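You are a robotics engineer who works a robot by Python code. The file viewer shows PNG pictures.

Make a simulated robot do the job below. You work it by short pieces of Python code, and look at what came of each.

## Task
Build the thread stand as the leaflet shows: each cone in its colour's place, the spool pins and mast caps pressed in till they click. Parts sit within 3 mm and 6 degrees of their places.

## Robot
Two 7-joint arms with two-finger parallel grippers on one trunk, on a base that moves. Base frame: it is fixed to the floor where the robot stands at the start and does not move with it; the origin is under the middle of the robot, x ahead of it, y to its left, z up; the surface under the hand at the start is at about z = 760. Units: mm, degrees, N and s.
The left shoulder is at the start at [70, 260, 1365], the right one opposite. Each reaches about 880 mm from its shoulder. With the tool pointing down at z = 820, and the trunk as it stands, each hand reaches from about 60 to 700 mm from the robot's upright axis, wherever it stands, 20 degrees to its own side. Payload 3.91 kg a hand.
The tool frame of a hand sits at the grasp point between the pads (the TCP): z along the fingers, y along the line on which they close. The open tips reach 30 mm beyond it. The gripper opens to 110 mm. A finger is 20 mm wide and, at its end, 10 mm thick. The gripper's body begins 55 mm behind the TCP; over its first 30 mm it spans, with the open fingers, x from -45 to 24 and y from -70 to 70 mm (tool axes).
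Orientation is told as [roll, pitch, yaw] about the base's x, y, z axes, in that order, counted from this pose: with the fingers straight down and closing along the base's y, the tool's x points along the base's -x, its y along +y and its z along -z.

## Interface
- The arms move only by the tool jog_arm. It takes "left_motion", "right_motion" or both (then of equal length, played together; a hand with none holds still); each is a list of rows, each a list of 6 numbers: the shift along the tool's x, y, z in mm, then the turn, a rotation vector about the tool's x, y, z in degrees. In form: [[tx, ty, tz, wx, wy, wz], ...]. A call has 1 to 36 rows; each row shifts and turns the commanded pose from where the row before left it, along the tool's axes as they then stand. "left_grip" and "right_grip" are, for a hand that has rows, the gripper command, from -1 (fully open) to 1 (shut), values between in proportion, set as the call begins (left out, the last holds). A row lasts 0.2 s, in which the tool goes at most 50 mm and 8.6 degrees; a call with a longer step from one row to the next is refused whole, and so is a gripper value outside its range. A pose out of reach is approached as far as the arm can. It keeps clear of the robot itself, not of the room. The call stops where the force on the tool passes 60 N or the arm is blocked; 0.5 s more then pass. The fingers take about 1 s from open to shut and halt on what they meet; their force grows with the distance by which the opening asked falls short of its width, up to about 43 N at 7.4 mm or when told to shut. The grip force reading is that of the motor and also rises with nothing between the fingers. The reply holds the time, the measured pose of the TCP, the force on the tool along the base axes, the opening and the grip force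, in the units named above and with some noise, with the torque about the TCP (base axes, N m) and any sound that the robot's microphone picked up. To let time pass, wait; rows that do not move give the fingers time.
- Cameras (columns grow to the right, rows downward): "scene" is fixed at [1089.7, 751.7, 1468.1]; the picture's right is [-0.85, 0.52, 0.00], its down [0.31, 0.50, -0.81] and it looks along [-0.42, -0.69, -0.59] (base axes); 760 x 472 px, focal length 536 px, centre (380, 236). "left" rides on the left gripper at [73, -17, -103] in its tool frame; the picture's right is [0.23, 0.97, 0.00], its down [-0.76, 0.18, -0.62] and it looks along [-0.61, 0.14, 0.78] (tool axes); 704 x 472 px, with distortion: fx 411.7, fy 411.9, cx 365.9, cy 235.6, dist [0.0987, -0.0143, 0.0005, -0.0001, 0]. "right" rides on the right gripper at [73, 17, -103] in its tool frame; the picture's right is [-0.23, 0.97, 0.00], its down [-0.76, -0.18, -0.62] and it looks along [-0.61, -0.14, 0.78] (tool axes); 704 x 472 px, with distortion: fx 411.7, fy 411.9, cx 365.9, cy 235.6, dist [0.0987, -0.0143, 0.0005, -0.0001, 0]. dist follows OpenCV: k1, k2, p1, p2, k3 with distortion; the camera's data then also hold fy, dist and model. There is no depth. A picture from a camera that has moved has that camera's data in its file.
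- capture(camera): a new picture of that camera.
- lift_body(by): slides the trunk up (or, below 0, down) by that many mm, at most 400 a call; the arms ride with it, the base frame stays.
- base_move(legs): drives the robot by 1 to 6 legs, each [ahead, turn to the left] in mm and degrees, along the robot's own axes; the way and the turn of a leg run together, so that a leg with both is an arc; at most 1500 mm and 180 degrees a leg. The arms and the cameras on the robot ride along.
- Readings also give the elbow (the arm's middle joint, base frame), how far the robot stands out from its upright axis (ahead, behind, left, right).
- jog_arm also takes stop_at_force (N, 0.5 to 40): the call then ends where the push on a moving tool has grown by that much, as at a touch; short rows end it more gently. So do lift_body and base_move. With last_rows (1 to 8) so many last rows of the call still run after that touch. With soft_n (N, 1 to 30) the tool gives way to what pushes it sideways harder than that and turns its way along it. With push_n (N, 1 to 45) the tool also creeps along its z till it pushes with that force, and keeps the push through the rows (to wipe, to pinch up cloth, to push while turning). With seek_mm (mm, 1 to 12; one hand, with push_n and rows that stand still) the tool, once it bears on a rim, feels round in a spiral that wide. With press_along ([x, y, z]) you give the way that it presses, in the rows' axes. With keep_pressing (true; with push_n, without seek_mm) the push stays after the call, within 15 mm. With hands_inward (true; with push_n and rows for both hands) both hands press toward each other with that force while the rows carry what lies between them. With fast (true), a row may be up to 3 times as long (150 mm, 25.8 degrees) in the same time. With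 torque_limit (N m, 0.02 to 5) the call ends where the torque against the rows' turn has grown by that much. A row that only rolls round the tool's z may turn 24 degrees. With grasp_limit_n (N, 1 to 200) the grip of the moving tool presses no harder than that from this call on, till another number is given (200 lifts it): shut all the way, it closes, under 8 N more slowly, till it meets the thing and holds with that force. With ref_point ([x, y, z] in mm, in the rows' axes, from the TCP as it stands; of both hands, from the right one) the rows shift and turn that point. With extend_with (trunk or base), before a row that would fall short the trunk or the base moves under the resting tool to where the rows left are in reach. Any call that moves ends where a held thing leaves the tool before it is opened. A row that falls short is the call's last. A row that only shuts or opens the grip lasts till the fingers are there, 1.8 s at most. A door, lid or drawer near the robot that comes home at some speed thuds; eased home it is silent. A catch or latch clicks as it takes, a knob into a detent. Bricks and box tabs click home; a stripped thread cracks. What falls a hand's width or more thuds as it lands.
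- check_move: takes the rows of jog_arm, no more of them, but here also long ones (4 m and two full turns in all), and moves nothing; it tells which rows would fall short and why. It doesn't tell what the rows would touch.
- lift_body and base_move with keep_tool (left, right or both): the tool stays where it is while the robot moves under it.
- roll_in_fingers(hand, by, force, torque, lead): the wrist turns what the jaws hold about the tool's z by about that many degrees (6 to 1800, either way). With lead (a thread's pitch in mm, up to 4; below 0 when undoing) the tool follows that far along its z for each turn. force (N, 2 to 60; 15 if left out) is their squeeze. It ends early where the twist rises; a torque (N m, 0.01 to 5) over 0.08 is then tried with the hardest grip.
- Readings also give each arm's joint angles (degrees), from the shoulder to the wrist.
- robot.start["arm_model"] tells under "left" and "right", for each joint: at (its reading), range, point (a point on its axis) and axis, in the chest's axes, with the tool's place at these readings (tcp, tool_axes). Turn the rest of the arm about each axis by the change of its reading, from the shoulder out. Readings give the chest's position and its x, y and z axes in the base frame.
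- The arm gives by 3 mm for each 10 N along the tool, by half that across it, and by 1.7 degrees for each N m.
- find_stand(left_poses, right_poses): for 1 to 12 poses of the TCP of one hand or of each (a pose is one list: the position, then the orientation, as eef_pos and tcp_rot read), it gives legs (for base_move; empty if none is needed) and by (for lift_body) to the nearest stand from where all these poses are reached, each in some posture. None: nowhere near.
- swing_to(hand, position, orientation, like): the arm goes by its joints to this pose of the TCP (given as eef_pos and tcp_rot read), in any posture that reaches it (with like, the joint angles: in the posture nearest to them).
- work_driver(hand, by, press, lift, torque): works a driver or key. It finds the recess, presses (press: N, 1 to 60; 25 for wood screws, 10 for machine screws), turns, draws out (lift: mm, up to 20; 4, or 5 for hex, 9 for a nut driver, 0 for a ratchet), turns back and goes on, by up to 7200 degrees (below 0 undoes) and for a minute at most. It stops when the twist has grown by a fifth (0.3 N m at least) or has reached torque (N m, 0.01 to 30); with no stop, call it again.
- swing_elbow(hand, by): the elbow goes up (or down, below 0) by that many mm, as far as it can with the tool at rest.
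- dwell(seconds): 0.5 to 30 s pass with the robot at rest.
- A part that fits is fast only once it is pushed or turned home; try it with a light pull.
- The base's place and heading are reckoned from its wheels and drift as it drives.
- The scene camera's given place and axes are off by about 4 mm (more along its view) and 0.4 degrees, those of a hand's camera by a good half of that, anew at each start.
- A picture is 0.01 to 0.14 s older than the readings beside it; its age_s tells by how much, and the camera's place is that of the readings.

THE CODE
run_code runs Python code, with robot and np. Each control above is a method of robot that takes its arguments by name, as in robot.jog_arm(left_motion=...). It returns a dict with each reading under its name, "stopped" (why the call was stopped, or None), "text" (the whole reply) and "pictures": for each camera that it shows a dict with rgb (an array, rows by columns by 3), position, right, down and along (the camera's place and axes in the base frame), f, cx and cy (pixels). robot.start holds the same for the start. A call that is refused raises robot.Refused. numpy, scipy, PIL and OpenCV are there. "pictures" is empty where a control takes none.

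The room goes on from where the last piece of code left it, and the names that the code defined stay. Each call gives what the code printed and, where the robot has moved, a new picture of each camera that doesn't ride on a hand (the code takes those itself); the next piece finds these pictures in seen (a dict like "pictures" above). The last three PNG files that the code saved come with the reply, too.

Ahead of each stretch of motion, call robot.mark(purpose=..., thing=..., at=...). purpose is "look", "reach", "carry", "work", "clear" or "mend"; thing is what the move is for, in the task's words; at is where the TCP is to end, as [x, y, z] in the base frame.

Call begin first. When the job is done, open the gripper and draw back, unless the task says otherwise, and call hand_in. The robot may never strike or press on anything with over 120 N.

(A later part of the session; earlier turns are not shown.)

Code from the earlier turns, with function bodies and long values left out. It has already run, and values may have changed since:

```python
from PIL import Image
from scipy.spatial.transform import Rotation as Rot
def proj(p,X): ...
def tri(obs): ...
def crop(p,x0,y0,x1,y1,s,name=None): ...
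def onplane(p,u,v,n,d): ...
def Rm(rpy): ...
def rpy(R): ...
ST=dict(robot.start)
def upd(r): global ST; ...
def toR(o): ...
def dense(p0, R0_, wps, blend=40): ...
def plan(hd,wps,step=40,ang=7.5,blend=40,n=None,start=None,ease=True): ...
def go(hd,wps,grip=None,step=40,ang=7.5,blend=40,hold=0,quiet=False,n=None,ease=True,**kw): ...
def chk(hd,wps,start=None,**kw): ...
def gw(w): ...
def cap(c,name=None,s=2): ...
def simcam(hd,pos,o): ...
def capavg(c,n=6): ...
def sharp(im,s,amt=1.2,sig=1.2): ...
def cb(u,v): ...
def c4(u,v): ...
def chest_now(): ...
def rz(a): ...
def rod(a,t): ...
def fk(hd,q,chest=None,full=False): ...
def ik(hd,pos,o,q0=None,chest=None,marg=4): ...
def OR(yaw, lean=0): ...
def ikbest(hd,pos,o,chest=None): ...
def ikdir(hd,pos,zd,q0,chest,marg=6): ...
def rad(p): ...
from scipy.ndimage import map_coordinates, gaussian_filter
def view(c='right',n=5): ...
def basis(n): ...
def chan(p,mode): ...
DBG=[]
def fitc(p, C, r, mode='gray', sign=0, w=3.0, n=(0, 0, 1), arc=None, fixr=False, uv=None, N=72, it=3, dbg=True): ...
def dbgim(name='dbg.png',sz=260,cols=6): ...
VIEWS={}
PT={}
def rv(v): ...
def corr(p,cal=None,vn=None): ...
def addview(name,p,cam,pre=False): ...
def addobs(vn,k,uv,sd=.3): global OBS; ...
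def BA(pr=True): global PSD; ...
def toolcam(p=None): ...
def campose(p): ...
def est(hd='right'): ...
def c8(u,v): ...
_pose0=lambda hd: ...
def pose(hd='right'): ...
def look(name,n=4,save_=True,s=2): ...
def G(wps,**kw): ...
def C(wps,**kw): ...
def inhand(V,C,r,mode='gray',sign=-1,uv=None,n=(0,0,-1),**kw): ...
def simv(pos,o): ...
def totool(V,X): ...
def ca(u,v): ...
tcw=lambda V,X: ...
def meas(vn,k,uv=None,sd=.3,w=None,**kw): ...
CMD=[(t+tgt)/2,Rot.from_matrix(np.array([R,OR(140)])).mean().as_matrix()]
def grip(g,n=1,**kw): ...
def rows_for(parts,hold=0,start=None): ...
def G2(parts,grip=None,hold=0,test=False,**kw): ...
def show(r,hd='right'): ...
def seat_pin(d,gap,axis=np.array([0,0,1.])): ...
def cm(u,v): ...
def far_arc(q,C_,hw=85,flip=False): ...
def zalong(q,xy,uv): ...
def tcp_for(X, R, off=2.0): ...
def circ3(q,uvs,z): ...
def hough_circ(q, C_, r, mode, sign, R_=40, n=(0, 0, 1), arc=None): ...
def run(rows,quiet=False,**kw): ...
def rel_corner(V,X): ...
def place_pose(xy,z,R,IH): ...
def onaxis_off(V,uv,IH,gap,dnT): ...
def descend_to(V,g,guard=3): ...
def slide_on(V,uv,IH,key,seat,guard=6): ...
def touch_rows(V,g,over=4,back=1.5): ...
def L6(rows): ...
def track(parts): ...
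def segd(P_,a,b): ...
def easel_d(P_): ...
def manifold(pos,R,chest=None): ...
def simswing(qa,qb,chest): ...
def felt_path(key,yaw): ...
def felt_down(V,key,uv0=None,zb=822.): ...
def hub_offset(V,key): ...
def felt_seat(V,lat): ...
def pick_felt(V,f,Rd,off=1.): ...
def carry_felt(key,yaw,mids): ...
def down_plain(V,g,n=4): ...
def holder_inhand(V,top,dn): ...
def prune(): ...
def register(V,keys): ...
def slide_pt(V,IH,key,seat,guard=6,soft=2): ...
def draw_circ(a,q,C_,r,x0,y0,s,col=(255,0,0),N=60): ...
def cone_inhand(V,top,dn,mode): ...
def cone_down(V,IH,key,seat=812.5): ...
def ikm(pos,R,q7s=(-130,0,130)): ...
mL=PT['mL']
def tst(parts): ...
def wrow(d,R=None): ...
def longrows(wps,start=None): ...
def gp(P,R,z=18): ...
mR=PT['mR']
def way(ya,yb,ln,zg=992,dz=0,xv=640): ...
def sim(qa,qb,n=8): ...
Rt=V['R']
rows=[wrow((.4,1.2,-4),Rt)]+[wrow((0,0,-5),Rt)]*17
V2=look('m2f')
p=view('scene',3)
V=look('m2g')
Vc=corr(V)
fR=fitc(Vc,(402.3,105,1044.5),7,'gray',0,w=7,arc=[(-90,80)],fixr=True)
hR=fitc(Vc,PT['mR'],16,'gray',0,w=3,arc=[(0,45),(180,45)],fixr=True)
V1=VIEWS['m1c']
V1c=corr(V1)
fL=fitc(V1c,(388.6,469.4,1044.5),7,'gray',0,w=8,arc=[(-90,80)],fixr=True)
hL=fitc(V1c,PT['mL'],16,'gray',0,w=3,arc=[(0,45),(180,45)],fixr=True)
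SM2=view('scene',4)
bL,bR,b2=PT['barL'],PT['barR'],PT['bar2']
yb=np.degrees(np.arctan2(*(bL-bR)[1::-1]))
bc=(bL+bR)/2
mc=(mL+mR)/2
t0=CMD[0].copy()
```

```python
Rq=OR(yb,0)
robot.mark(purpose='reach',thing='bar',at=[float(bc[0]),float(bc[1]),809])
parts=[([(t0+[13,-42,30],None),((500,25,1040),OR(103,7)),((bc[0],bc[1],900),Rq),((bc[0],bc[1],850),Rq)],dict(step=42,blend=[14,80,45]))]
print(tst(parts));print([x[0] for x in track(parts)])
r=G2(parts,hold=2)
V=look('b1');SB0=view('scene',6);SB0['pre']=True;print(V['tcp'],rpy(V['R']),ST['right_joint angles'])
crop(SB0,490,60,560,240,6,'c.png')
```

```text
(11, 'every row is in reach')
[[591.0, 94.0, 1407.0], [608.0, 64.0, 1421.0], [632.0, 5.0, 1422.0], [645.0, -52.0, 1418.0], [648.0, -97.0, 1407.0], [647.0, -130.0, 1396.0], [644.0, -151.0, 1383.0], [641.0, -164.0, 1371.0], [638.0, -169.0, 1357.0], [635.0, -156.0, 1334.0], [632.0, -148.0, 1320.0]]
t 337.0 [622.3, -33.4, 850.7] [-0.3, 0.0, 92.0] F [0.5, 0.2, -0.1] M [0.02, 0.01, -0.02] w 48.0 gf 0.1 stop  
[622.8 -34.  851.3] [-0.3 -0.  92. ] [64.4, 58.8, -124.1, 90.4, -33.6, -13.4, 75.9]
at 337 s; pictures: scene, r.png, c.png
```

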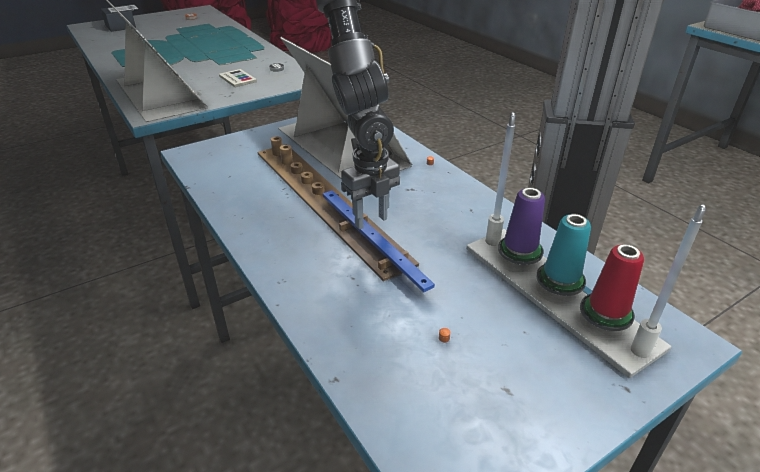

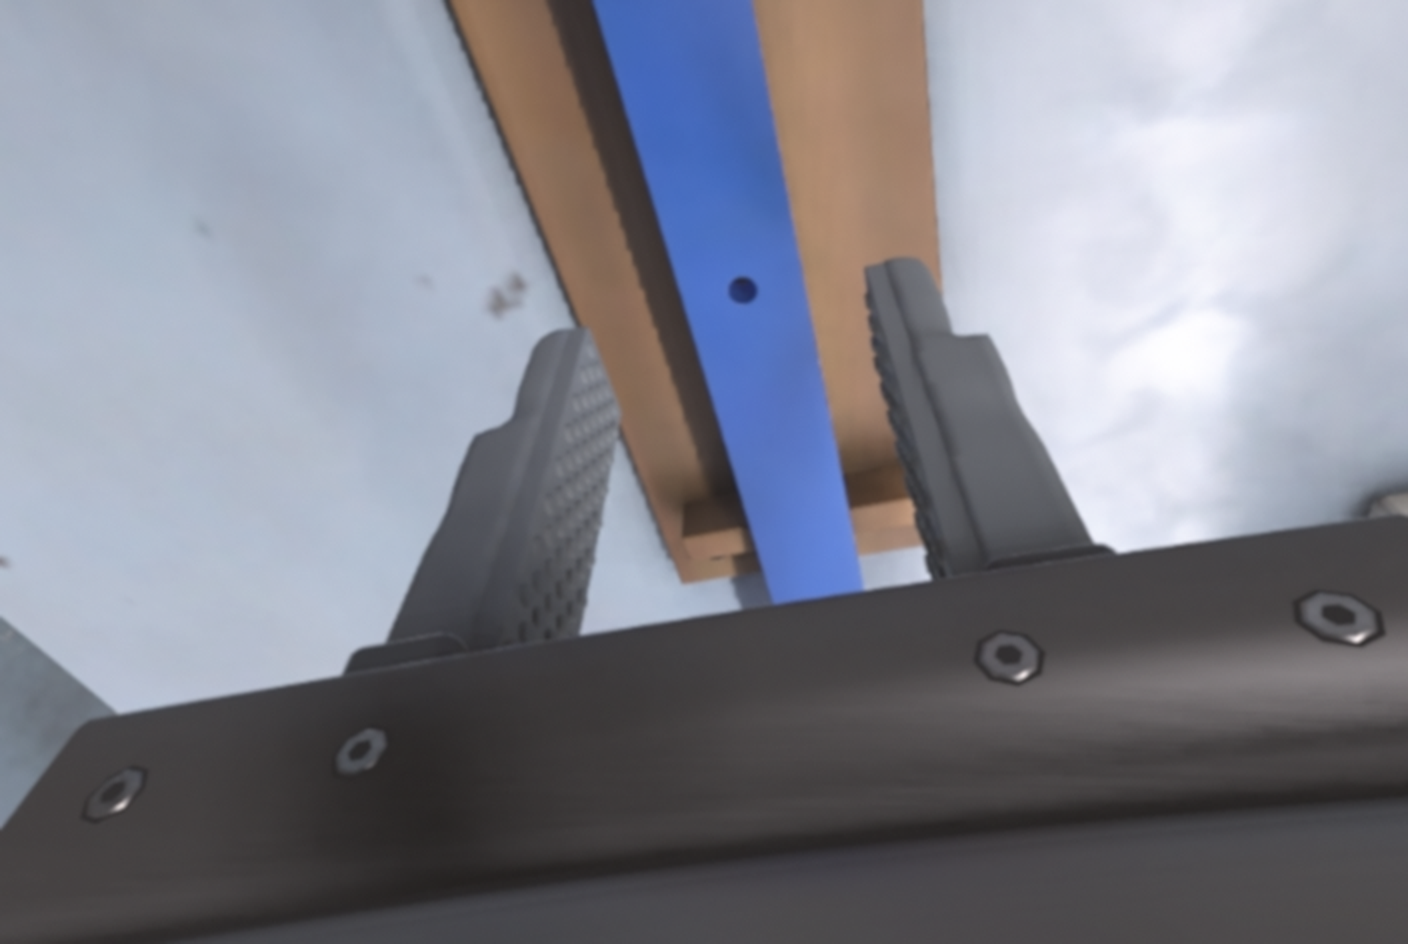

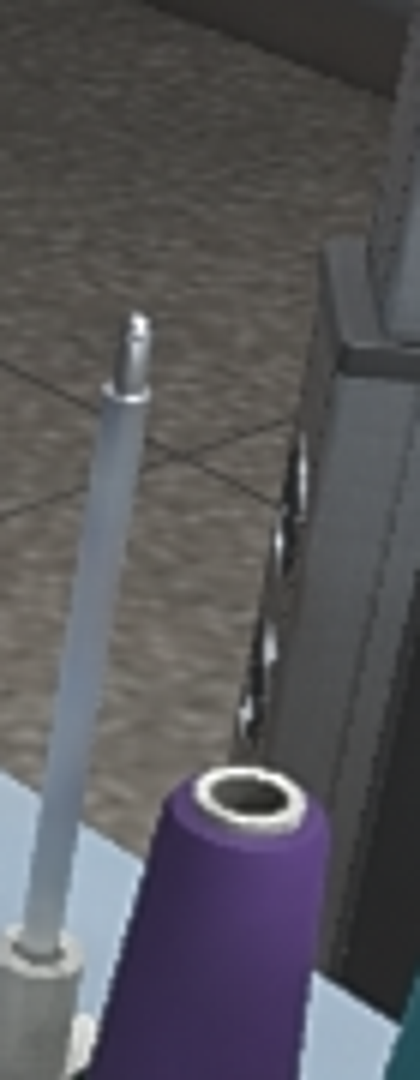

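```python
def bar_edges(q,n,d,rows_,ulo=250,uhi=470):
    I=q['rgb'].astype(float);B=gaussian_filter((I[...,2]-I[...,0])/(I.sum(2)+30),.6);out=[[],[]]
    G=gaussian_filter(I[...,2],.6)
    for v in rows_:
        m=np.where(B[v,ulo:uhi]>.2)[0]
        if len(m)<10:continue
        for k,(u0,sg) in enumerate(((m[0]+ulo,1),(m[-1]+ulo,-1))):
            s=np.arange(u0-4,u0+4,.05);val=map_coordinates(G,[np.full_like(s,v),s],order=3);g=(val[20:]-val[:-20])*sg
            out[k].append(onplane(q,s[10:-10][g.argmax()],v,np.array(n,float),d))
    return [np.array(o) for o in out]
Vc=corr(V);f=fitc(Vc,PT['bar2'],2.6,'gray',1,w=5,uv=(371,145));print(f,totool(V,f['C']))
E=bar_edges(Vc,(0,0,1),794.9,range(5,290,4))
for e in E:
    pf=np.polyfit(e[:,1],e[:,0],1);print(round(90-np.degrees(np.arctan(pf[0])),2),np.polyval(pf,f['C'][1]).round(2),np.std(e[:,0]-np.polyval(pf,e[:,1])).round(2),e[[0,-1],1])
Sc=corr(SB0)
for k in ('barL','barR'):print(k,fitc(Sc,PT[k],5.2,'gray',1,w=2,fixr=True))
crop(SB0,503,105,521,133,30,'a.png')
print(proj(Sc,np.array([402.8,106.5,1045.])),proj(Sc,np.array([402.8,106.5,1069.7])))
```

```text
{'C': array([622.3, -30.2, 794.9]), 'r': 2.97, 'uv': array([370.9, 144.8]), 'res': 0.04, 'n': 72} [-3.8  0.6 56.4]
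92.16 635.46 0.03 [-84.7  56.4]
92.15 609.17 0.18 [-79.8  61.4]
barL {'C': array([615.5, 151.4, 794.9]), 'r': 5.2, 'uv': array([423.3, 280.6]), 'res': 0.21, 'n': 72}
barR {'C': array([ 629.4, -212.7,  794.9]), 'r': 5.2, 'uv': array([330.8, 194.8]), 'res': 0.27, 'n': 72}
[511. 126.] [513.  113.4]
at 337 s; pictures: a.png
```

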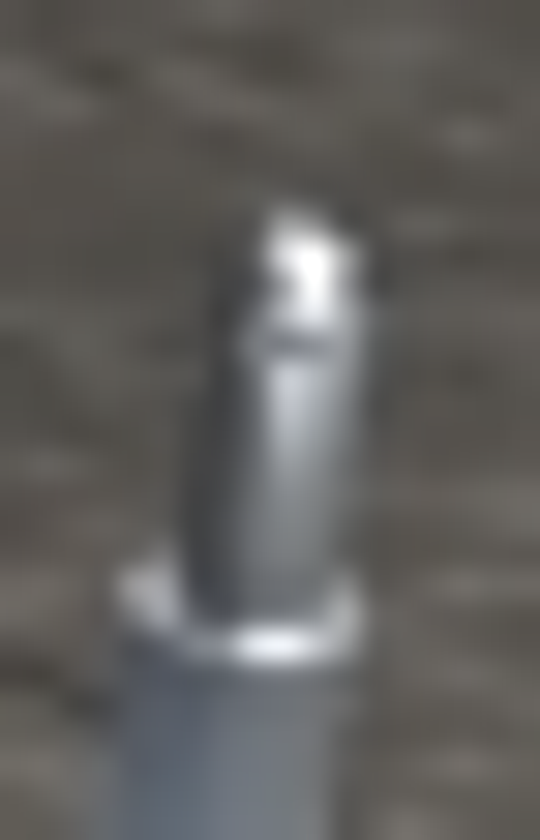

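```python
print(tri([(corr(VIEWS['m2g']),*fR['uv']),(Sc,510.5,124.8)]))
d=np.array([f['C'][0],f['C'][1],809.])-V['tcp'];c0=CMD[0].copy()
Rcor=OR(92.16,0)@V['R'].T@CMD[1]
r=G2([([(c0+[d[0],d[1],-14],Rcor),(c0+d,None)],dict(step=16,blend=[8]))],hold=2)
V=look('b2');Vc=corr(V);f=fitc(Vc,PT['bar2'],3,'gray',1,w=6);print(V['tcp'],rpy(V['R']),f,totool(V,f['C']))
```

```text
(array([ 403. ,  105.4, 1047. ]), [0.3, 0.3])
t 338.2 [623.3, -28.8, 808.9] [0.4, -0.2, 92.5] F [-0.6, 0.1, 0.6] M [0.0, 0.0, 0.01] w 48.0 gf 0.1 stop  
[623.1 -29.7 809.5] [ 0.3 -0.3 92.5] {'C': array([623.5, -30. , 794.9]), 'r': 3.03, 'uv': array([366.3, 190.4]), 'res': 0.03, 'n': 72} [ 0.4 -0.5 14.6]
at 338 s; pictures: scene, r.png
```

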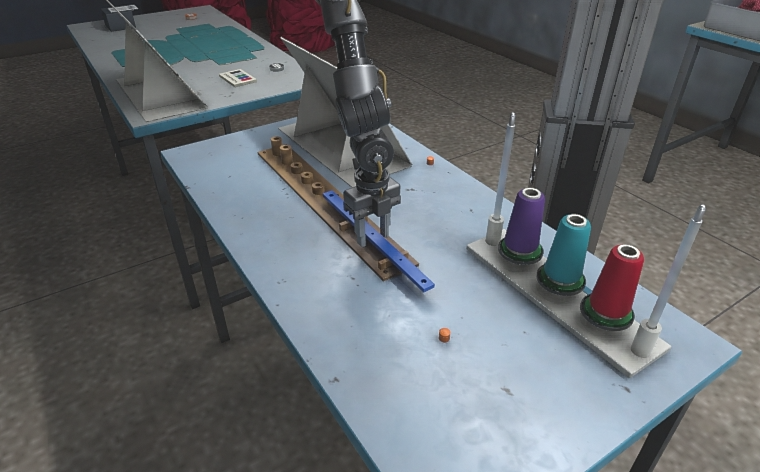

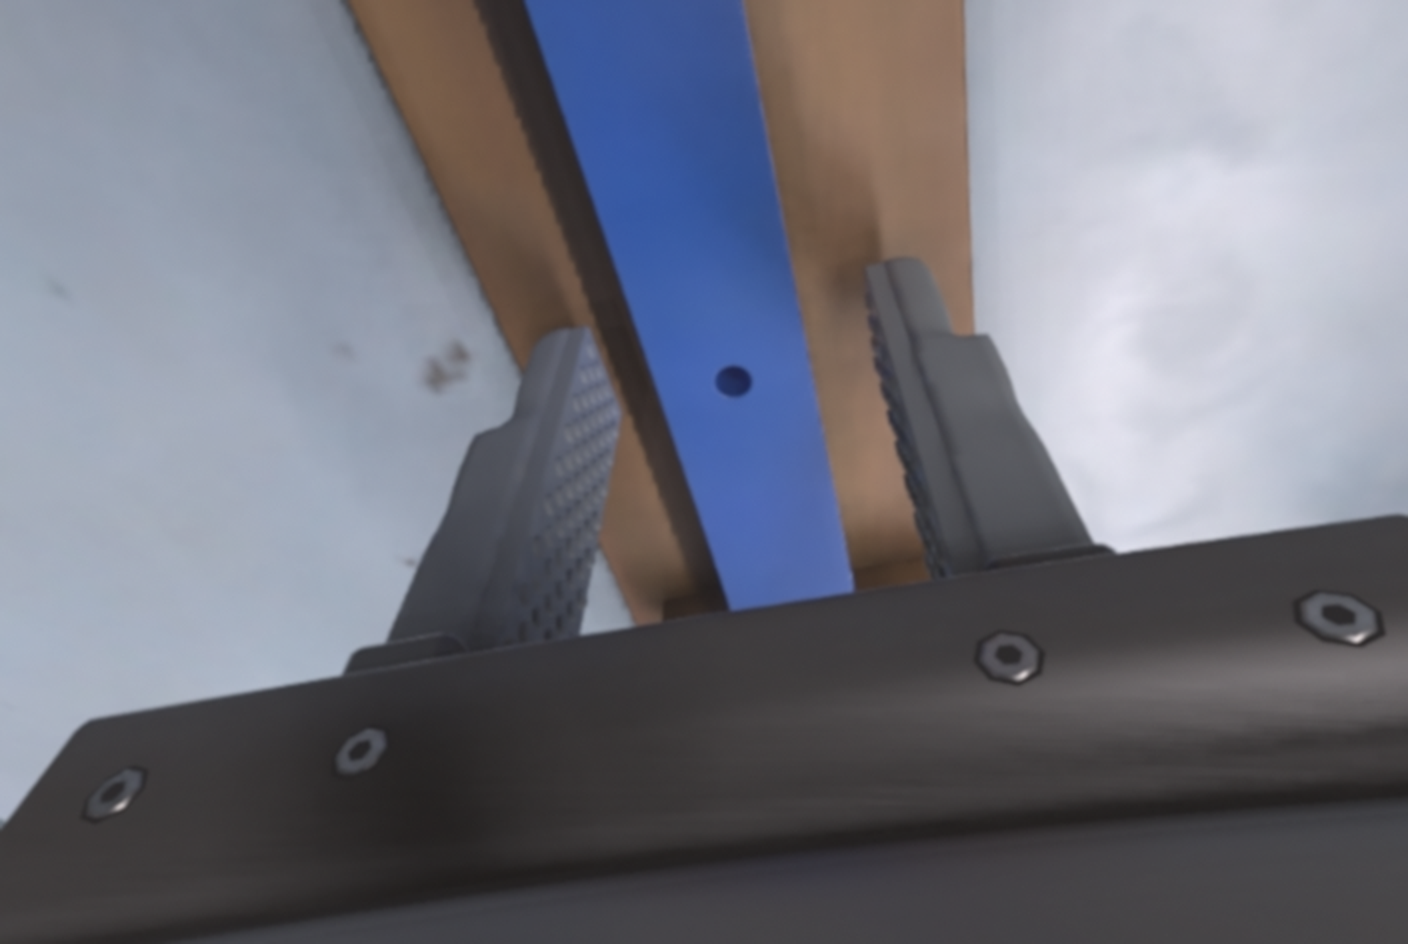

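```python
r=grip(1)
Vb=look('b3',n=6);Vc=corr(Vb);SB1=view('scene',8);SB1['pre']=True;Sc=corr(SB1)
f=fitc(Vc,PT['bar2'],3,'gray',1,w=6);print(Vb['tcp'],np.round(rpy(Vb['R']),2),f,totool(Vb,f['C']))
def edge_dir(V,zt,rows_=range(5,125,3)):
    Vc=corr(V);E=bar_edges(Vc,(0,0,1),zt,rows_);o=[]
    for e in E:
        pf=np.polyfit(e[:,1],e[:,0],1);o.append((round(90-np.degrees(np.arctan(pf[0])),2),np.std(e[:,0]-np.polyval(pf,e[:,1])).round(2)))
    return o
print(edge_dir(Vb,794.9))
hs={k:fitc(Sc,PT[k],5.2,'gray',1,w=2,fixr=True) for k in ('barL','barR')};print(hs)
dd=hs['barL']['C']-hs['barR']['C'];print(np.degrees(np.arctan2(dd[1],dd[0])),np.linalg.norm(dd))
Rm8=Rot.from_matrix(np.array([pose()[1] for i in range(8)])).mean().as_matrix();print([round(float(x),3) for x in rpy(Rm8)])
```

```text
t 339.2 [623.7, -28.7, 808.9] [0.4, -0.2, 92.4] F [1.0, 0.6, 0.2] M [-0.02, 0.02, -0.01] w 25.6 gf 43.0 stop  
[623.5 -29.6 809.5] [ 0.3 -0.3 92.5] {'C': array([624. , -30.1, 794.9]), 'r': 3.04, 'uv': array([366.1, 190.1]), 'res': 0.03, 'n': 72} [ 0.5 -0.6 14.6]
[(np.float64(92.15), np.float64(0.01)), (np.float64(92.3), np.float64(0.03))]
{'barL': {'C': array([616. , 151.5, 794.9]), 'r': 5.2, 'uv': array([423.1, 280.7]), 'res': 0.2, 'n': 72}, 'barR': {'C': array([ 629.9, -212.8,  794.9]), 'r': 5.2, 'uv': array([330.6, 194.8]), 'res': 0.31, 'n': 72}}
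92.19353185097081 364.6256910795109
[0.319, -0.262, 92.465]
at 339 s; pictures: scene, r.png
```

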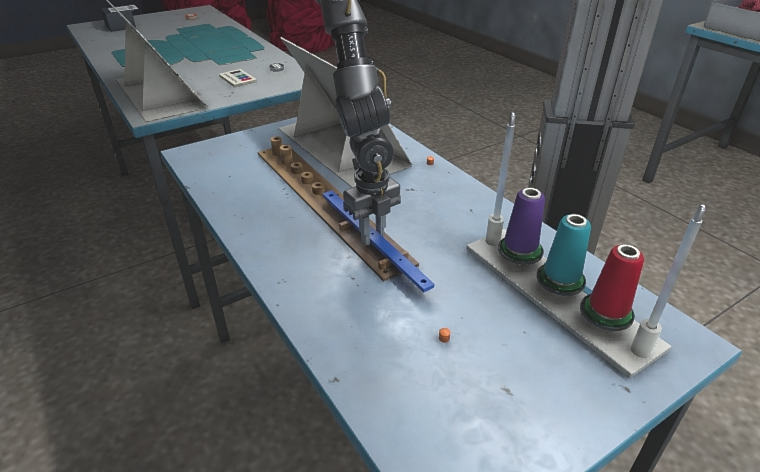

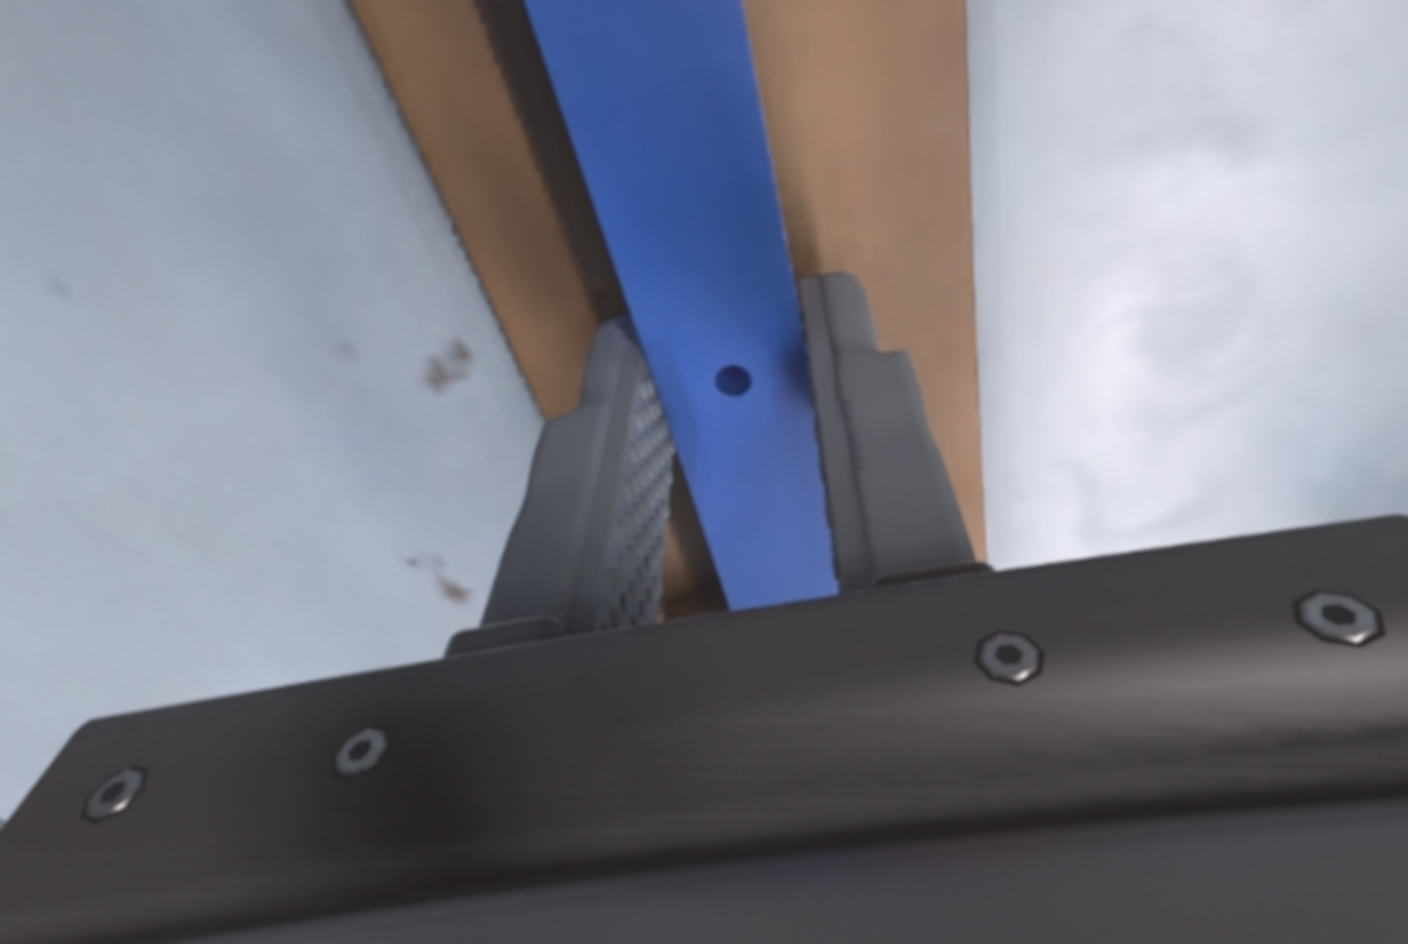

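```python
cT=totool(Vb,f['C']);dT=Rm8.T@np.array([np.cos(np.radians(92.2)),np.sin(np.radians(92.2)),0]);nT=Rm8.T@np.array([0,0,1.])
HL=cT+182.3*dT;HR=cT-182.3*dT
TL=np.array([387.3,469.3,1070.5]);TR=np.array([402.9,105.9,1070.5]);tcn=(TL+TR)/2;yt=np.degrees(np.arctan2(*(TL-TR)[1::-1]))
Rp=rz(yt-92.2)@Rm8 if False else Rot.from_euler('z',yt-92.2,degrees=True).as_matrix()@Rm8
def bar_tcp(ztop):return np.array([tcn[0],tcn[1],ztop])-Rp@cT
robot.mark(purpose='carry',thing='bar',at=[float(x) for x in bar_tcp(1054)])
c0=CMD[0].copy()
parts=[([(c0+[0,0,25],None)],dict(step=13,ease=False)),([(c0+[-5,15,70],None),((560,240,1060),Rp),(bar_tcp(1098)+[85,0,0],Rp),(bar_tcp(1098),Rp),(bar_tcp(1087),Rp)],dict(step=40,blend=[30,80,35,6]))]
print(tst(parts),rpy(Rp),bar_tcp(1087))
r=G2(parts,hold=3)
V=look('b4',n=6);SB=view('scene',8);SB['pre']=True;Sc=corr(SB)
print(V['tcp'],rpy(V['R']),'holes',tcw(V,HL),tcw(V,HR))
crop(SB,680,175,730,230,16,'a.png');crop(SB,492,90,542,135,16,'b.png')
```

```text
(17, 'every row is in reach') [ 0.3 -0.3 92.7] [ 394.6  288.  1101.6]
t 343.4 [395.6, 290.0, 1101.1] [0.3, -0.2, 92.4] F [0.8, 0.4, -0.7] M [-0.04, 0.0, -0.02] w 25.6 gf 43.0 stop  
[ 395.   289.4 1101.5] [ 0.3 -0.2 92.4] holes [ 388.7  471.1 1086.7] [ 402.4  106.8 1086.9]
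at 343 s; pictures: scene, r.png, a.png, b.png
```

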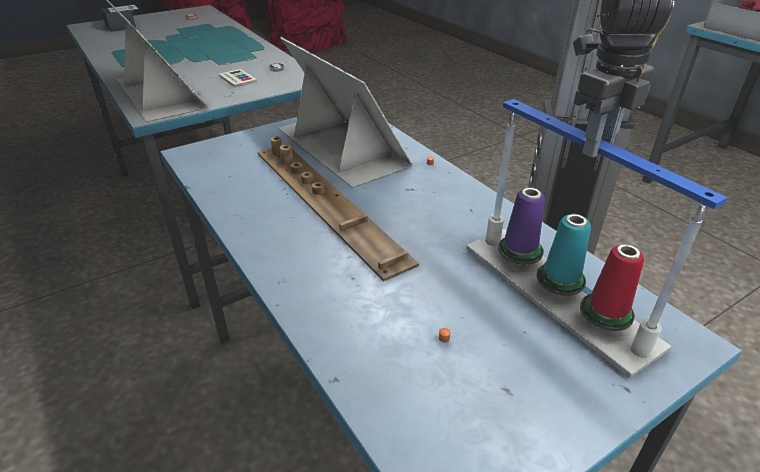

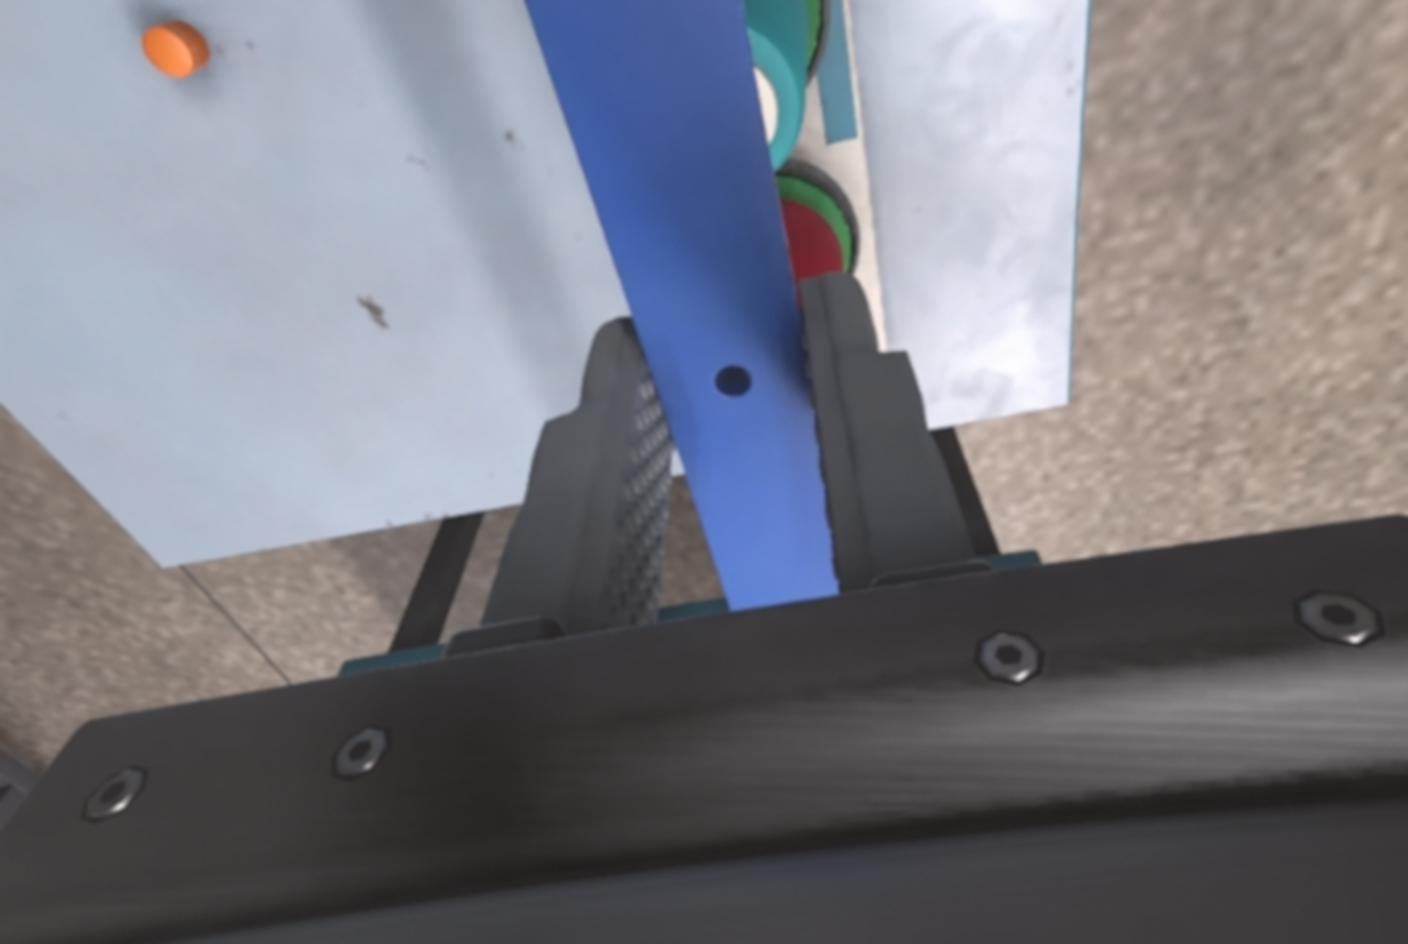

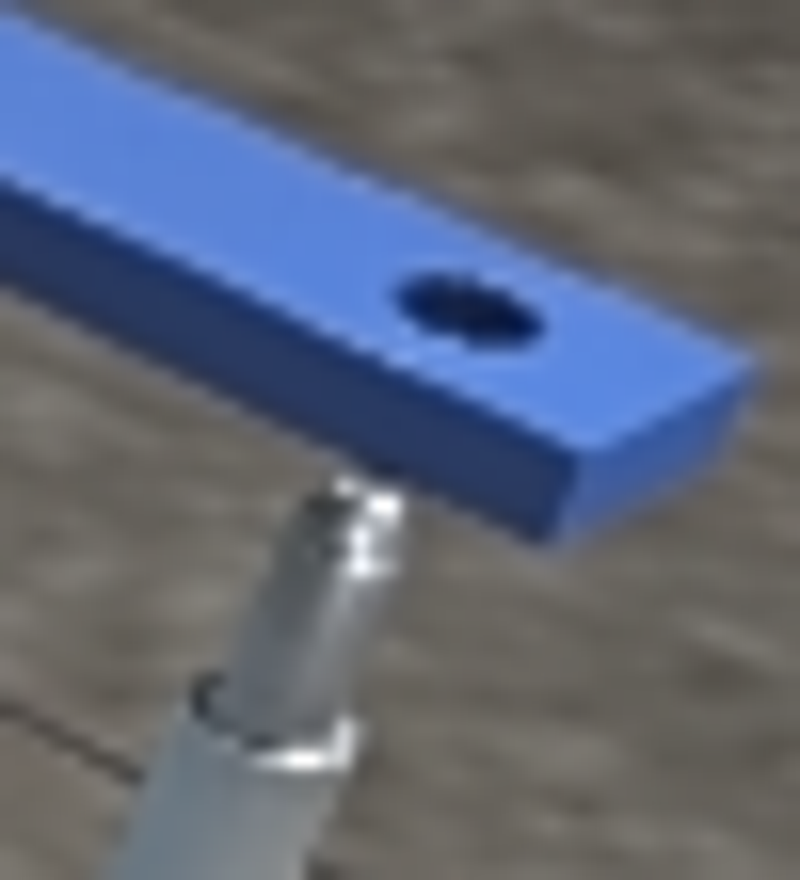

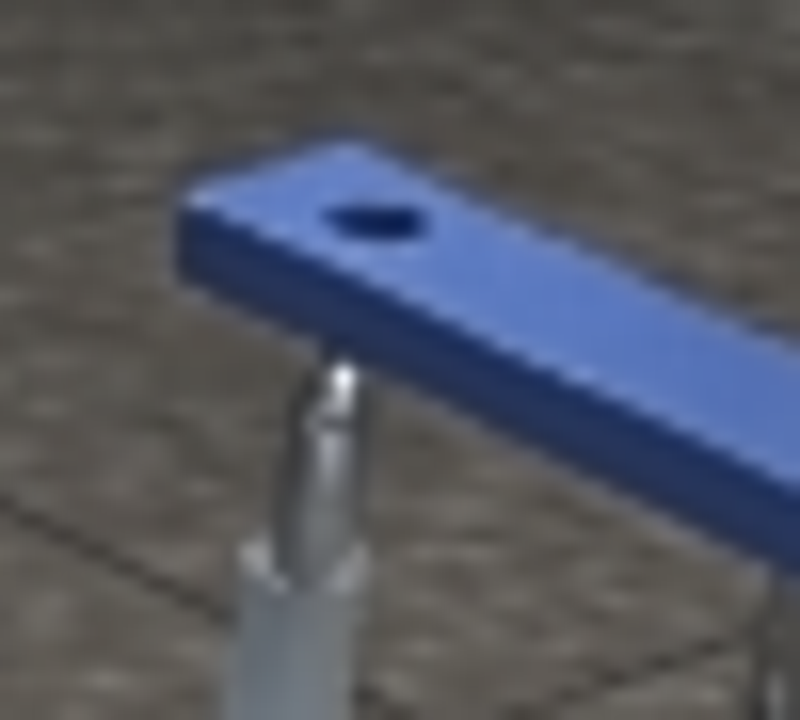

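```python
def barstate(V,Sc):
    out={}
    for nm,Hh,uvs in (('L',HL,(696.6,219.8)),('R',HR,(510.5,124.8))):
        Xk=tcw(V,Hh);fh=fitc(Sc,Xk,5.2,'blue',1,w=3,fixr=True)
        sh=onplane(Sc,*uvs,np.array([0,0,1.]),1046.)
        vd=(Xk-Sc['position'])[:2];vd/=np.linalg.norm(vd);lat=np.array([vd[1],-vd[0]])
        dv=(fh['C']-sh)[:2];T=TL if nm=='L' else TR
        print(nm,'kin hole',Xk.round(1),'kin off',(Xk-T)[:2].round(1),'| scene hole',fh['C'].round(1),'mast',sh.round(1),'off',dv.round(1),'lateral',(dv@lat).round(1),lat.round(2),'depth',(dv@vd).round(1),fh['res'])
        out[nm]=fh
    return out
o=barstate(V,Sc)
print(inhand(V,cT,3,'gray',1,w=4))
# mast axis in scene from its edges
def mast_axis(Sc,P,z0=960,z1=1040):
    I=gaussian_filter(chan(Sc,'rb'),.6);res=[]
    vd=(np.array(P)-Sc['position'])[:2];vd/=np.linalg.norm(vd);lat=np.array([vd[1],-vd[0],0])
    s=np.arange(-14,14.01,.1);prof=0
    for z in np.arange(z0,z1,1.):
        U=proj(Sc,np.array([P[0],P[1],z])+s[:,None]*lat);prof=prof+map_coordinates(I,[U[:,1],U[:,0]],order=3)
    g=prof[10:]-prof[:-10];ss=s[5:-5];a=ss[:120][np.abs(g[:120]).argmax()];b=ss[-120:][np.abs(g[-120:]).argmax()];return round((a+b)/2,2),round(b-a,1)
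print(mast_axis(Sc,TL,990,1040),mast_axis(Sc,TR,990,1040))
```

```text
L kin hole [ 388.7  471.1 1086.7] kin off [1.4 1.8] | scene hole [ 384.2  469.2 1086.7] mast [ 388.2  469.6 1046. ] off [-4.1 -0.5] lateral 1.2 [-0.4  0.9] depth 3.9 0.24
R kin hole [ 402.4  106.8 1086.9] kin off [-0.5  0.9] | scene hole [ 393.4   95.2 1086.9] mast [ 401.7  103.7 1046. ] off [-8.3 -8.5] lateral -0.3 [-0.7  0.7] depth 11.9 0.24
{'C': array([ 0.5, -0.6, 14.6]), 'r': 3.03, 'uv': array([366.2, 190.2]), 'res': 0.04, 'n': 72}
(np.float64(-0.5), np.float64(13.8)) (np.float64(-0.55), np.float64(13.9))
at 343 s; pictures: none, as the robot has not moved
```

```python
Rt=V['R'];z0=V['tcp'][2]
rows=[wrow((-.5,-1.2,-3),Rt)]+[wrow((0,0,-3),Rt)]*14
r=run(rows,stop_at_force=3.5)
V=look('b5',n=4,save_=False);SB=view('scene',6);SB['pre']=True;Sc=corr(SB)
print('down',z0-V['tcp'][2],V['tcp'],rpy(V['R']),'holes',tcw(V,HL),tcw(V,HR))
crop(SB,670,190,725,245,16,'a.png');crop(SB,490,100,540,145,16,'b.png')
print(inhand(V,cT,3,'gray',1,w=4))
```

```text
t 346.3 [393.5, 289.5, 1070.1] [0.3, -0.2, 92.4] F [1.0, -0.1, 0.2] M [0.01, -0.03, -0.05] w 25.6 gf 42.7 stop stopped in row 12 (right hand): the force on the tool changed by as much as was asked; the commanded 
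down 30.82824928411378 [ 393.8  288.5 1070.6] [ 0.3 -0.2 92.4] holes [ 387.4  470.2 1055.8] [ 401.2  105.9 1056.1]
{'C': array([ 0.5, -0.6, 14.6]), 'r': 3.03, 'uv': array([366.1, 190.2]), 'res': 0.03, 'n': 72}
at 346 s; pictures: scene, a.png, b.png
```

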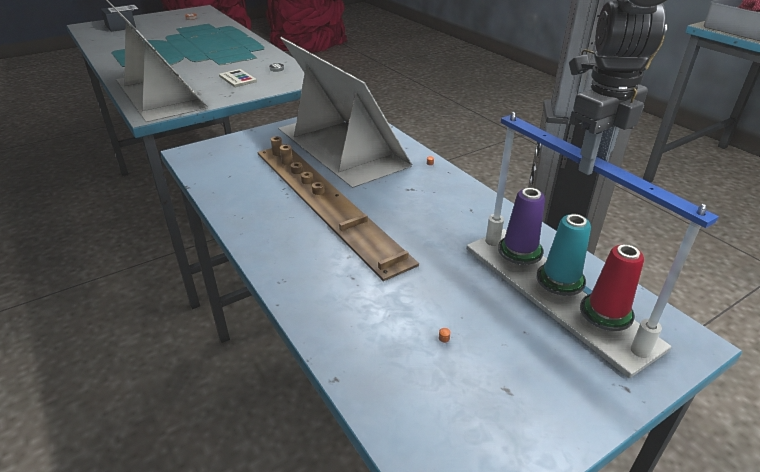

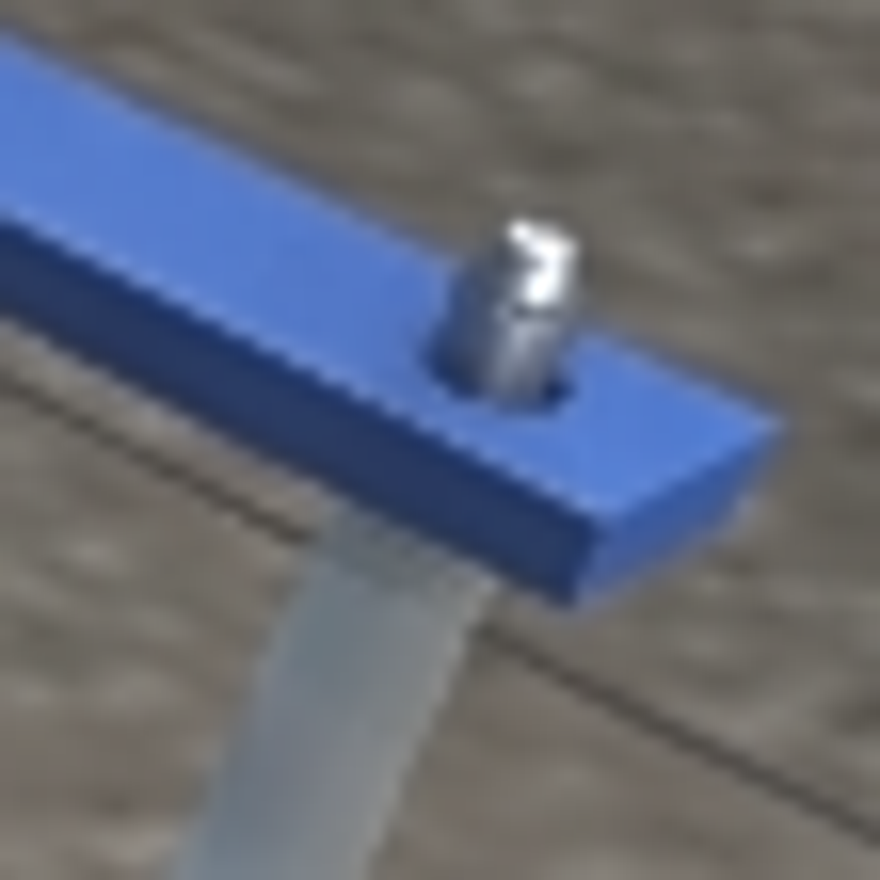

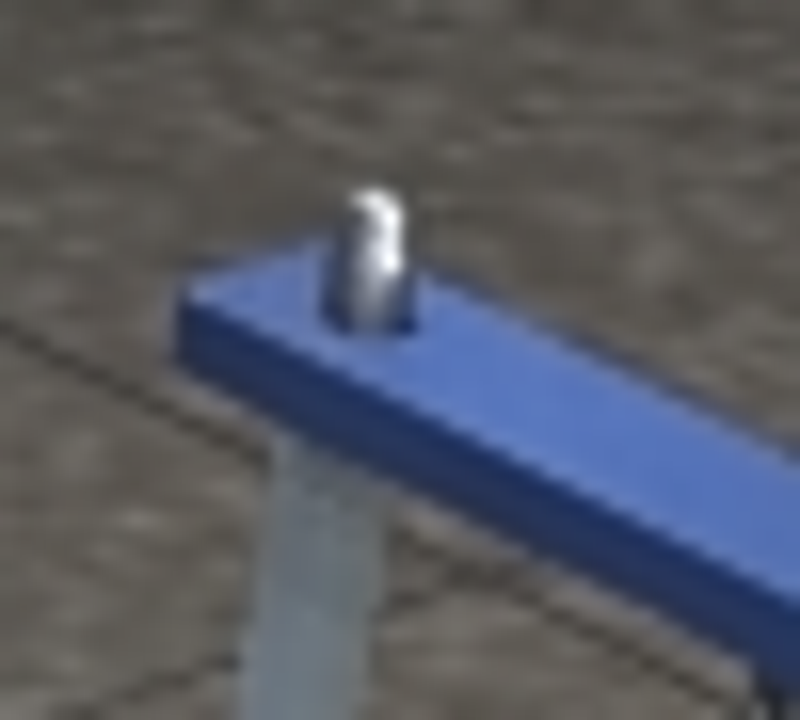

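```python
robot.mark(purpose='clear',thing='bar',at=[450,287,1105])
r=grip(gw(50))
V=look('b6',n=4,save_=False);SB=view('scene',8);SB['pre']=True;Sc=corr(SB)
print(V['tcp'],fitc(corr(V),tcw(V,cT),3,'gray',1,w=6))
ims=[]
for nm,uv in (('b4',(88,24)),('m2g',(118,225)),('m2d',(251,210)),('b6',None)):
    q=VIEWS[nm]
    if uv is None: uv=proj(corr(q),np.array([650,266,770.])).round().astype(int);print(uv)
    ims.append(crop(q,uv[0]-24,uv[1]-24,uv[0]+24,uv[1]+24,10))
ims.append(crop(SB,432,323,456,347,20));ims.append(crop(SB,418,149,442,173,20))
W=Image.new('RGB',(1440,960))
for i,m in enumerate(ims):W.paste(m,(480*(i%3),480*(i//3)))
W.save('a.png')
```

```text
t 347.1 [392.1, 288.3, 1070.5] [0.3, -0.2, 92.5] F [-0.2, 0.0, -0.4] M [0.01, 0.0, 0.01] w 49.9 gf 0.0 stop  
[ 392.2  287.3 1070. ] {'C': array([ 395.1,  287.9, 1055.3]), 'r': 3.03, 'uv': array([359.8, 193.7]), 'res': 0.03, 'n': 72}
[67 36]
at 347 s; pictures: scene, a.png
```

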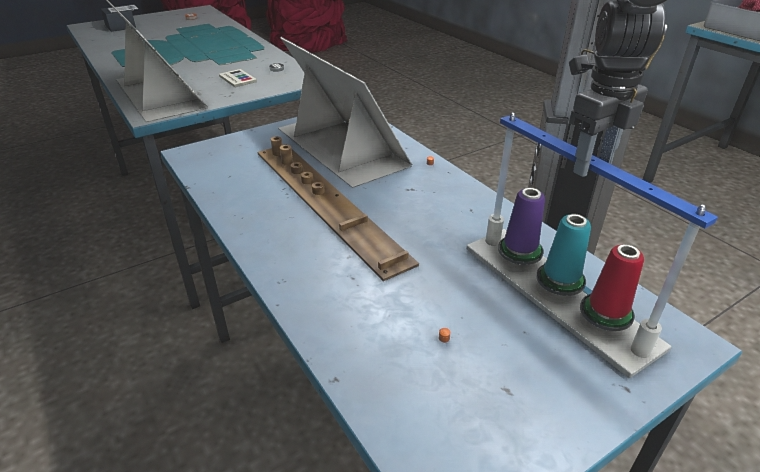

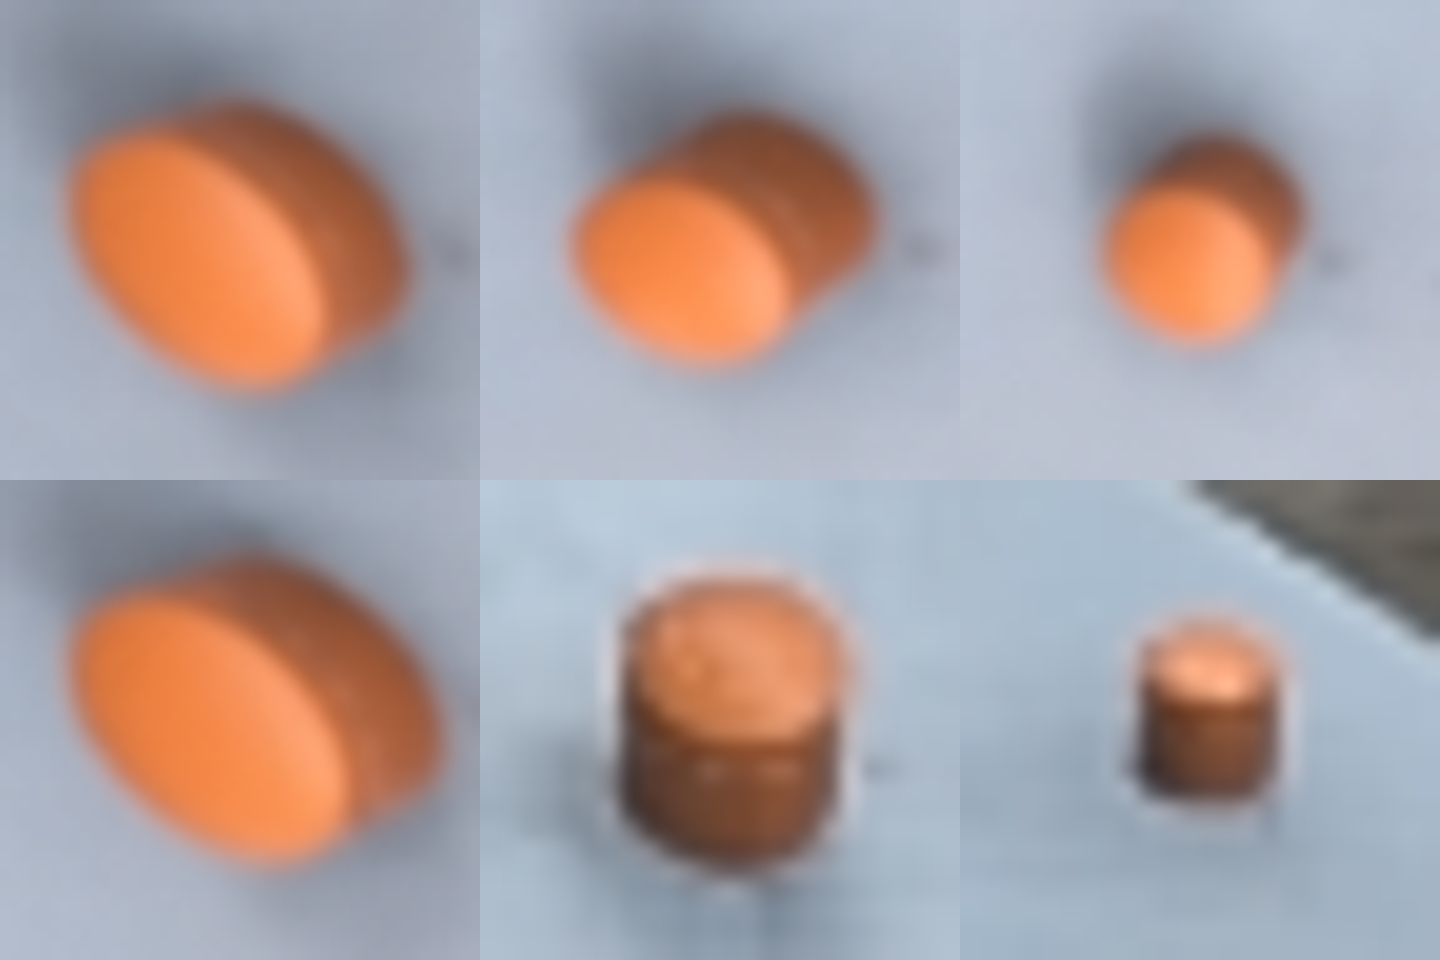

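```python
obs=[]
for nm,uv in (('b4',(64+19.2,0+25.5)),('m2g',(94+19.6,201+26.7)),('m2d',(227+22.2,186+26.2))):
    q=corr(VIEWS[nm]);f=fitc(q,(650,266,778),9,'red',-1,w=3,uv=uv);print(f);obs.append((q,*f['uv']))
obs.append((Sc,432+255/20-.5,323+180/20-.5))
K2,e=tri(obs);print(K2,e)
for nm in ('b4','m2g','m2d'):
    q=corr(VIEWS[nm]);f=fitc(q,K2,9,'red',-1,w=2);print(f['r'],end=' ')
K1=onplane(Sc,418+250/20-.5,149+185/20-.5,np.array([0,0,1.]),K2[2]);print('cap1',K1)
t0=CMD[0].copy()
for ya,yp in ((140,205),(120,160),(100,130),(92,92)):
    W=[(t0+[0,0,36],None),((480,280,1100),None),((K2[0],K2[1],840),OR(ya)),((K2[0],K2[1],794),None),((K2[0],K2[1],850),None),((480,450,1120),OR(yp)),((387.3,469.3,1125),None),((387.3,469.3,1086),None)]
    print(ya,yp,robot.check_move(right_motion=longrows(W))['text'][:200])
```

```text
{'C': array([648.8, 265. , 778. ]), 'r': 9.7, 'uv': array([83.6, 26. ]), 'res': 0.16, 'n': 72}
{'C': array([647.7, 265.6, 778. ]), 'r': 9.84, 'uv': array([113.6, 227.9]), 'res': 0.11, 'n': 72}
{'C': array([648.5, 264.5, 778. ]), 'r': 9.81, 'uv': array([249.4, 212.1]), 'res': 0.22, 'n': 72}
[648.5 265.3 777.5] [0.6, 0.7, 0.5, 0.2]
9.71 9.85 9.82 cap1 [ 302.8 -268.6  777.5]
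140 205 right hand would fall short: row 4 (row 4: joint 3 at its end (1 is at the shoulder); short by 15.0 mm and 0.0 degrees; another posture of the arm reaches the last pose; with extend_with the robot loo
120 160 right hand would fall short: row 4 (row 4: joint 3 at its end (1 is at the shoulder); short by 16.0 mm and 0.0 degrees; another posture of the arm reaches the last pose; with extend_with the robot loo
100 130 right hand would fall short: row 4 (row 4: joint 3 at its end (1 is at the shoulder); short by 15.0 mm and 0.0 degrees; another posture of the arm reaches the last pose; with extend_with the robot loo
92 92 right hand would fall short: row 4 (row 4: joint 3 at its end (1 is at the shoulder); short by 15.0 mm and 0.0 degrees; another posture of the arm reaches the last pose; with extend_with the robot loo
at 347 s; pictures: scene
```

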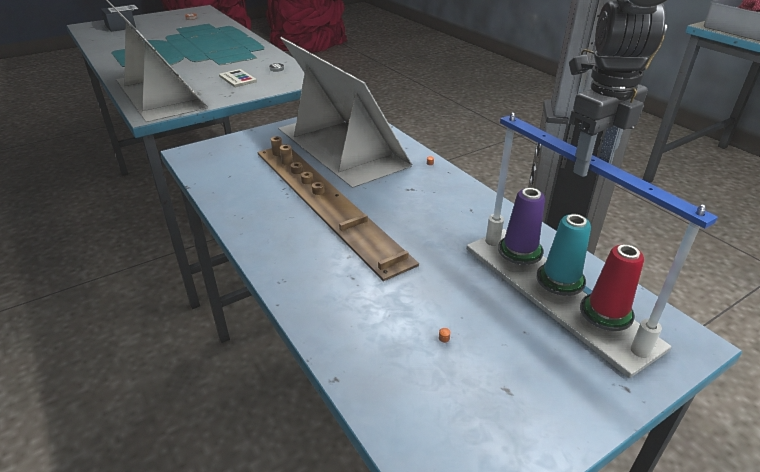

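```python
def capP(xy,zb,R): # TCP for a cap whose bottom is at zb; finger tips 6 mm over the cap's bottom
    return gp((xy[0],xy[1],zb+10),R,26)
for lb,ya,yp in ((-8,80,92),(-11,80,92),(-11,92,92),(-14,92,92),(-14,75,92),(-11,70,110),(9,225,225),(12,225,240)):
    Ra_=OR(ya,lb);Rp_=OR(yp,lb)
    W=[(t0+[0,0,36],None),((480,280,1100),OR((92+ya)/2,lb/2)),(capP(K2,810,Ra_),Ra_),(capP(K2,754,Ra_),None),(capP(K2,820,Ra_),None),(capP((560,380),1040,Rp_),Rp_),(capP((480,450),1095,Rp_),Rp_),(capP(TL,1100,Rp_),None),(capP(TL,1050,Rp_),None)]
    print(lb,ya,yp,robot.check_move(right_motion=longrows(W))['text'][:120])
    for P in ((capP(K2,761,Ra_),Ra_),(capP(TL,1085,Rp_),Rp_)):
        q,e=ik('right',*P,[90,15,-115,70,-50,0,140 if ya<180 else 0],marg=2);print('    ',q.round(),round(e,1),fk('right',q,full=True)[2][3].round())
```

```text
-8 80 92 every row is in reach
     [  61.   14. -128.   32.  -31.   15.   97.] 0.0 [ 529.   86. 1222.]
     [  95.   -5. -110.   70.  -65.    8.  124.] 0.0 [ 470.  216. 1447.]
-11 80 92 every row is in reach
     [  60.   18. -120.   37.  -31.    9.   92.] 0.0 [ 541.   68. 1222.]
     [  96.   -3. -111.   75.  -62.    5.  127.] 0.0 [ 481.  208. 1451.]
-11 92 92 every row is in reach
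     [  60.   17. -123.   34.  -30.   15.   81.] 0.0 [ 537.   72. 1220.]
     [  96.   -3. -111.   75.  -62.    5.  127.] 0.0 [ 481.  208. 1451.]
-14 92 92 every row is in reach
     [  59.   20. -121.   38.  -27.   13.   81.] 0.0 [ 548.   57. 1222.]
     [  96.   -1. -111.   79.  -59.    2.  128.] 0.0 [ 492.  200. 1452.]
-14 75 92 every row is in reach
     [  58.   21. -115.   42.  -30.    3.   94.] 0.0 [ 551.   49. 1220.]
     [  96.   -1. -111.   79.  -59.    2.  128.] 0.0 [ 492.  200. 1452.]
-11 70 110 every row is in reach
     [  62.   17. -131.   41.  -26.    9.  111.] 0.0 [ 544.   75. 1232.]
     [  96.   -2. -112.   74.  -60.    9.  107.] 0.0 [ 486.  205. 1451.]
9 225 225 every row is in reach
     [  62.   14. -132.   38.  -31.    8.  -43.] 0.1 [ 531.   91. 1230.]
     [  97.   -9. -114.   69.  -68.    7.   -6.] 0.0 [ 443.  230. 1456.]
12 225 240 every row is in reach
     [  61.   17. -126.   43.  -31.    0.  -46.] 0.0 [ 542.   76. 1230.]
     [  97.   -6. -112.   75.  -65.    1.  -19.] 0.0 [ 462.  220. 1455.]
at 347 s; pictures: scene
```

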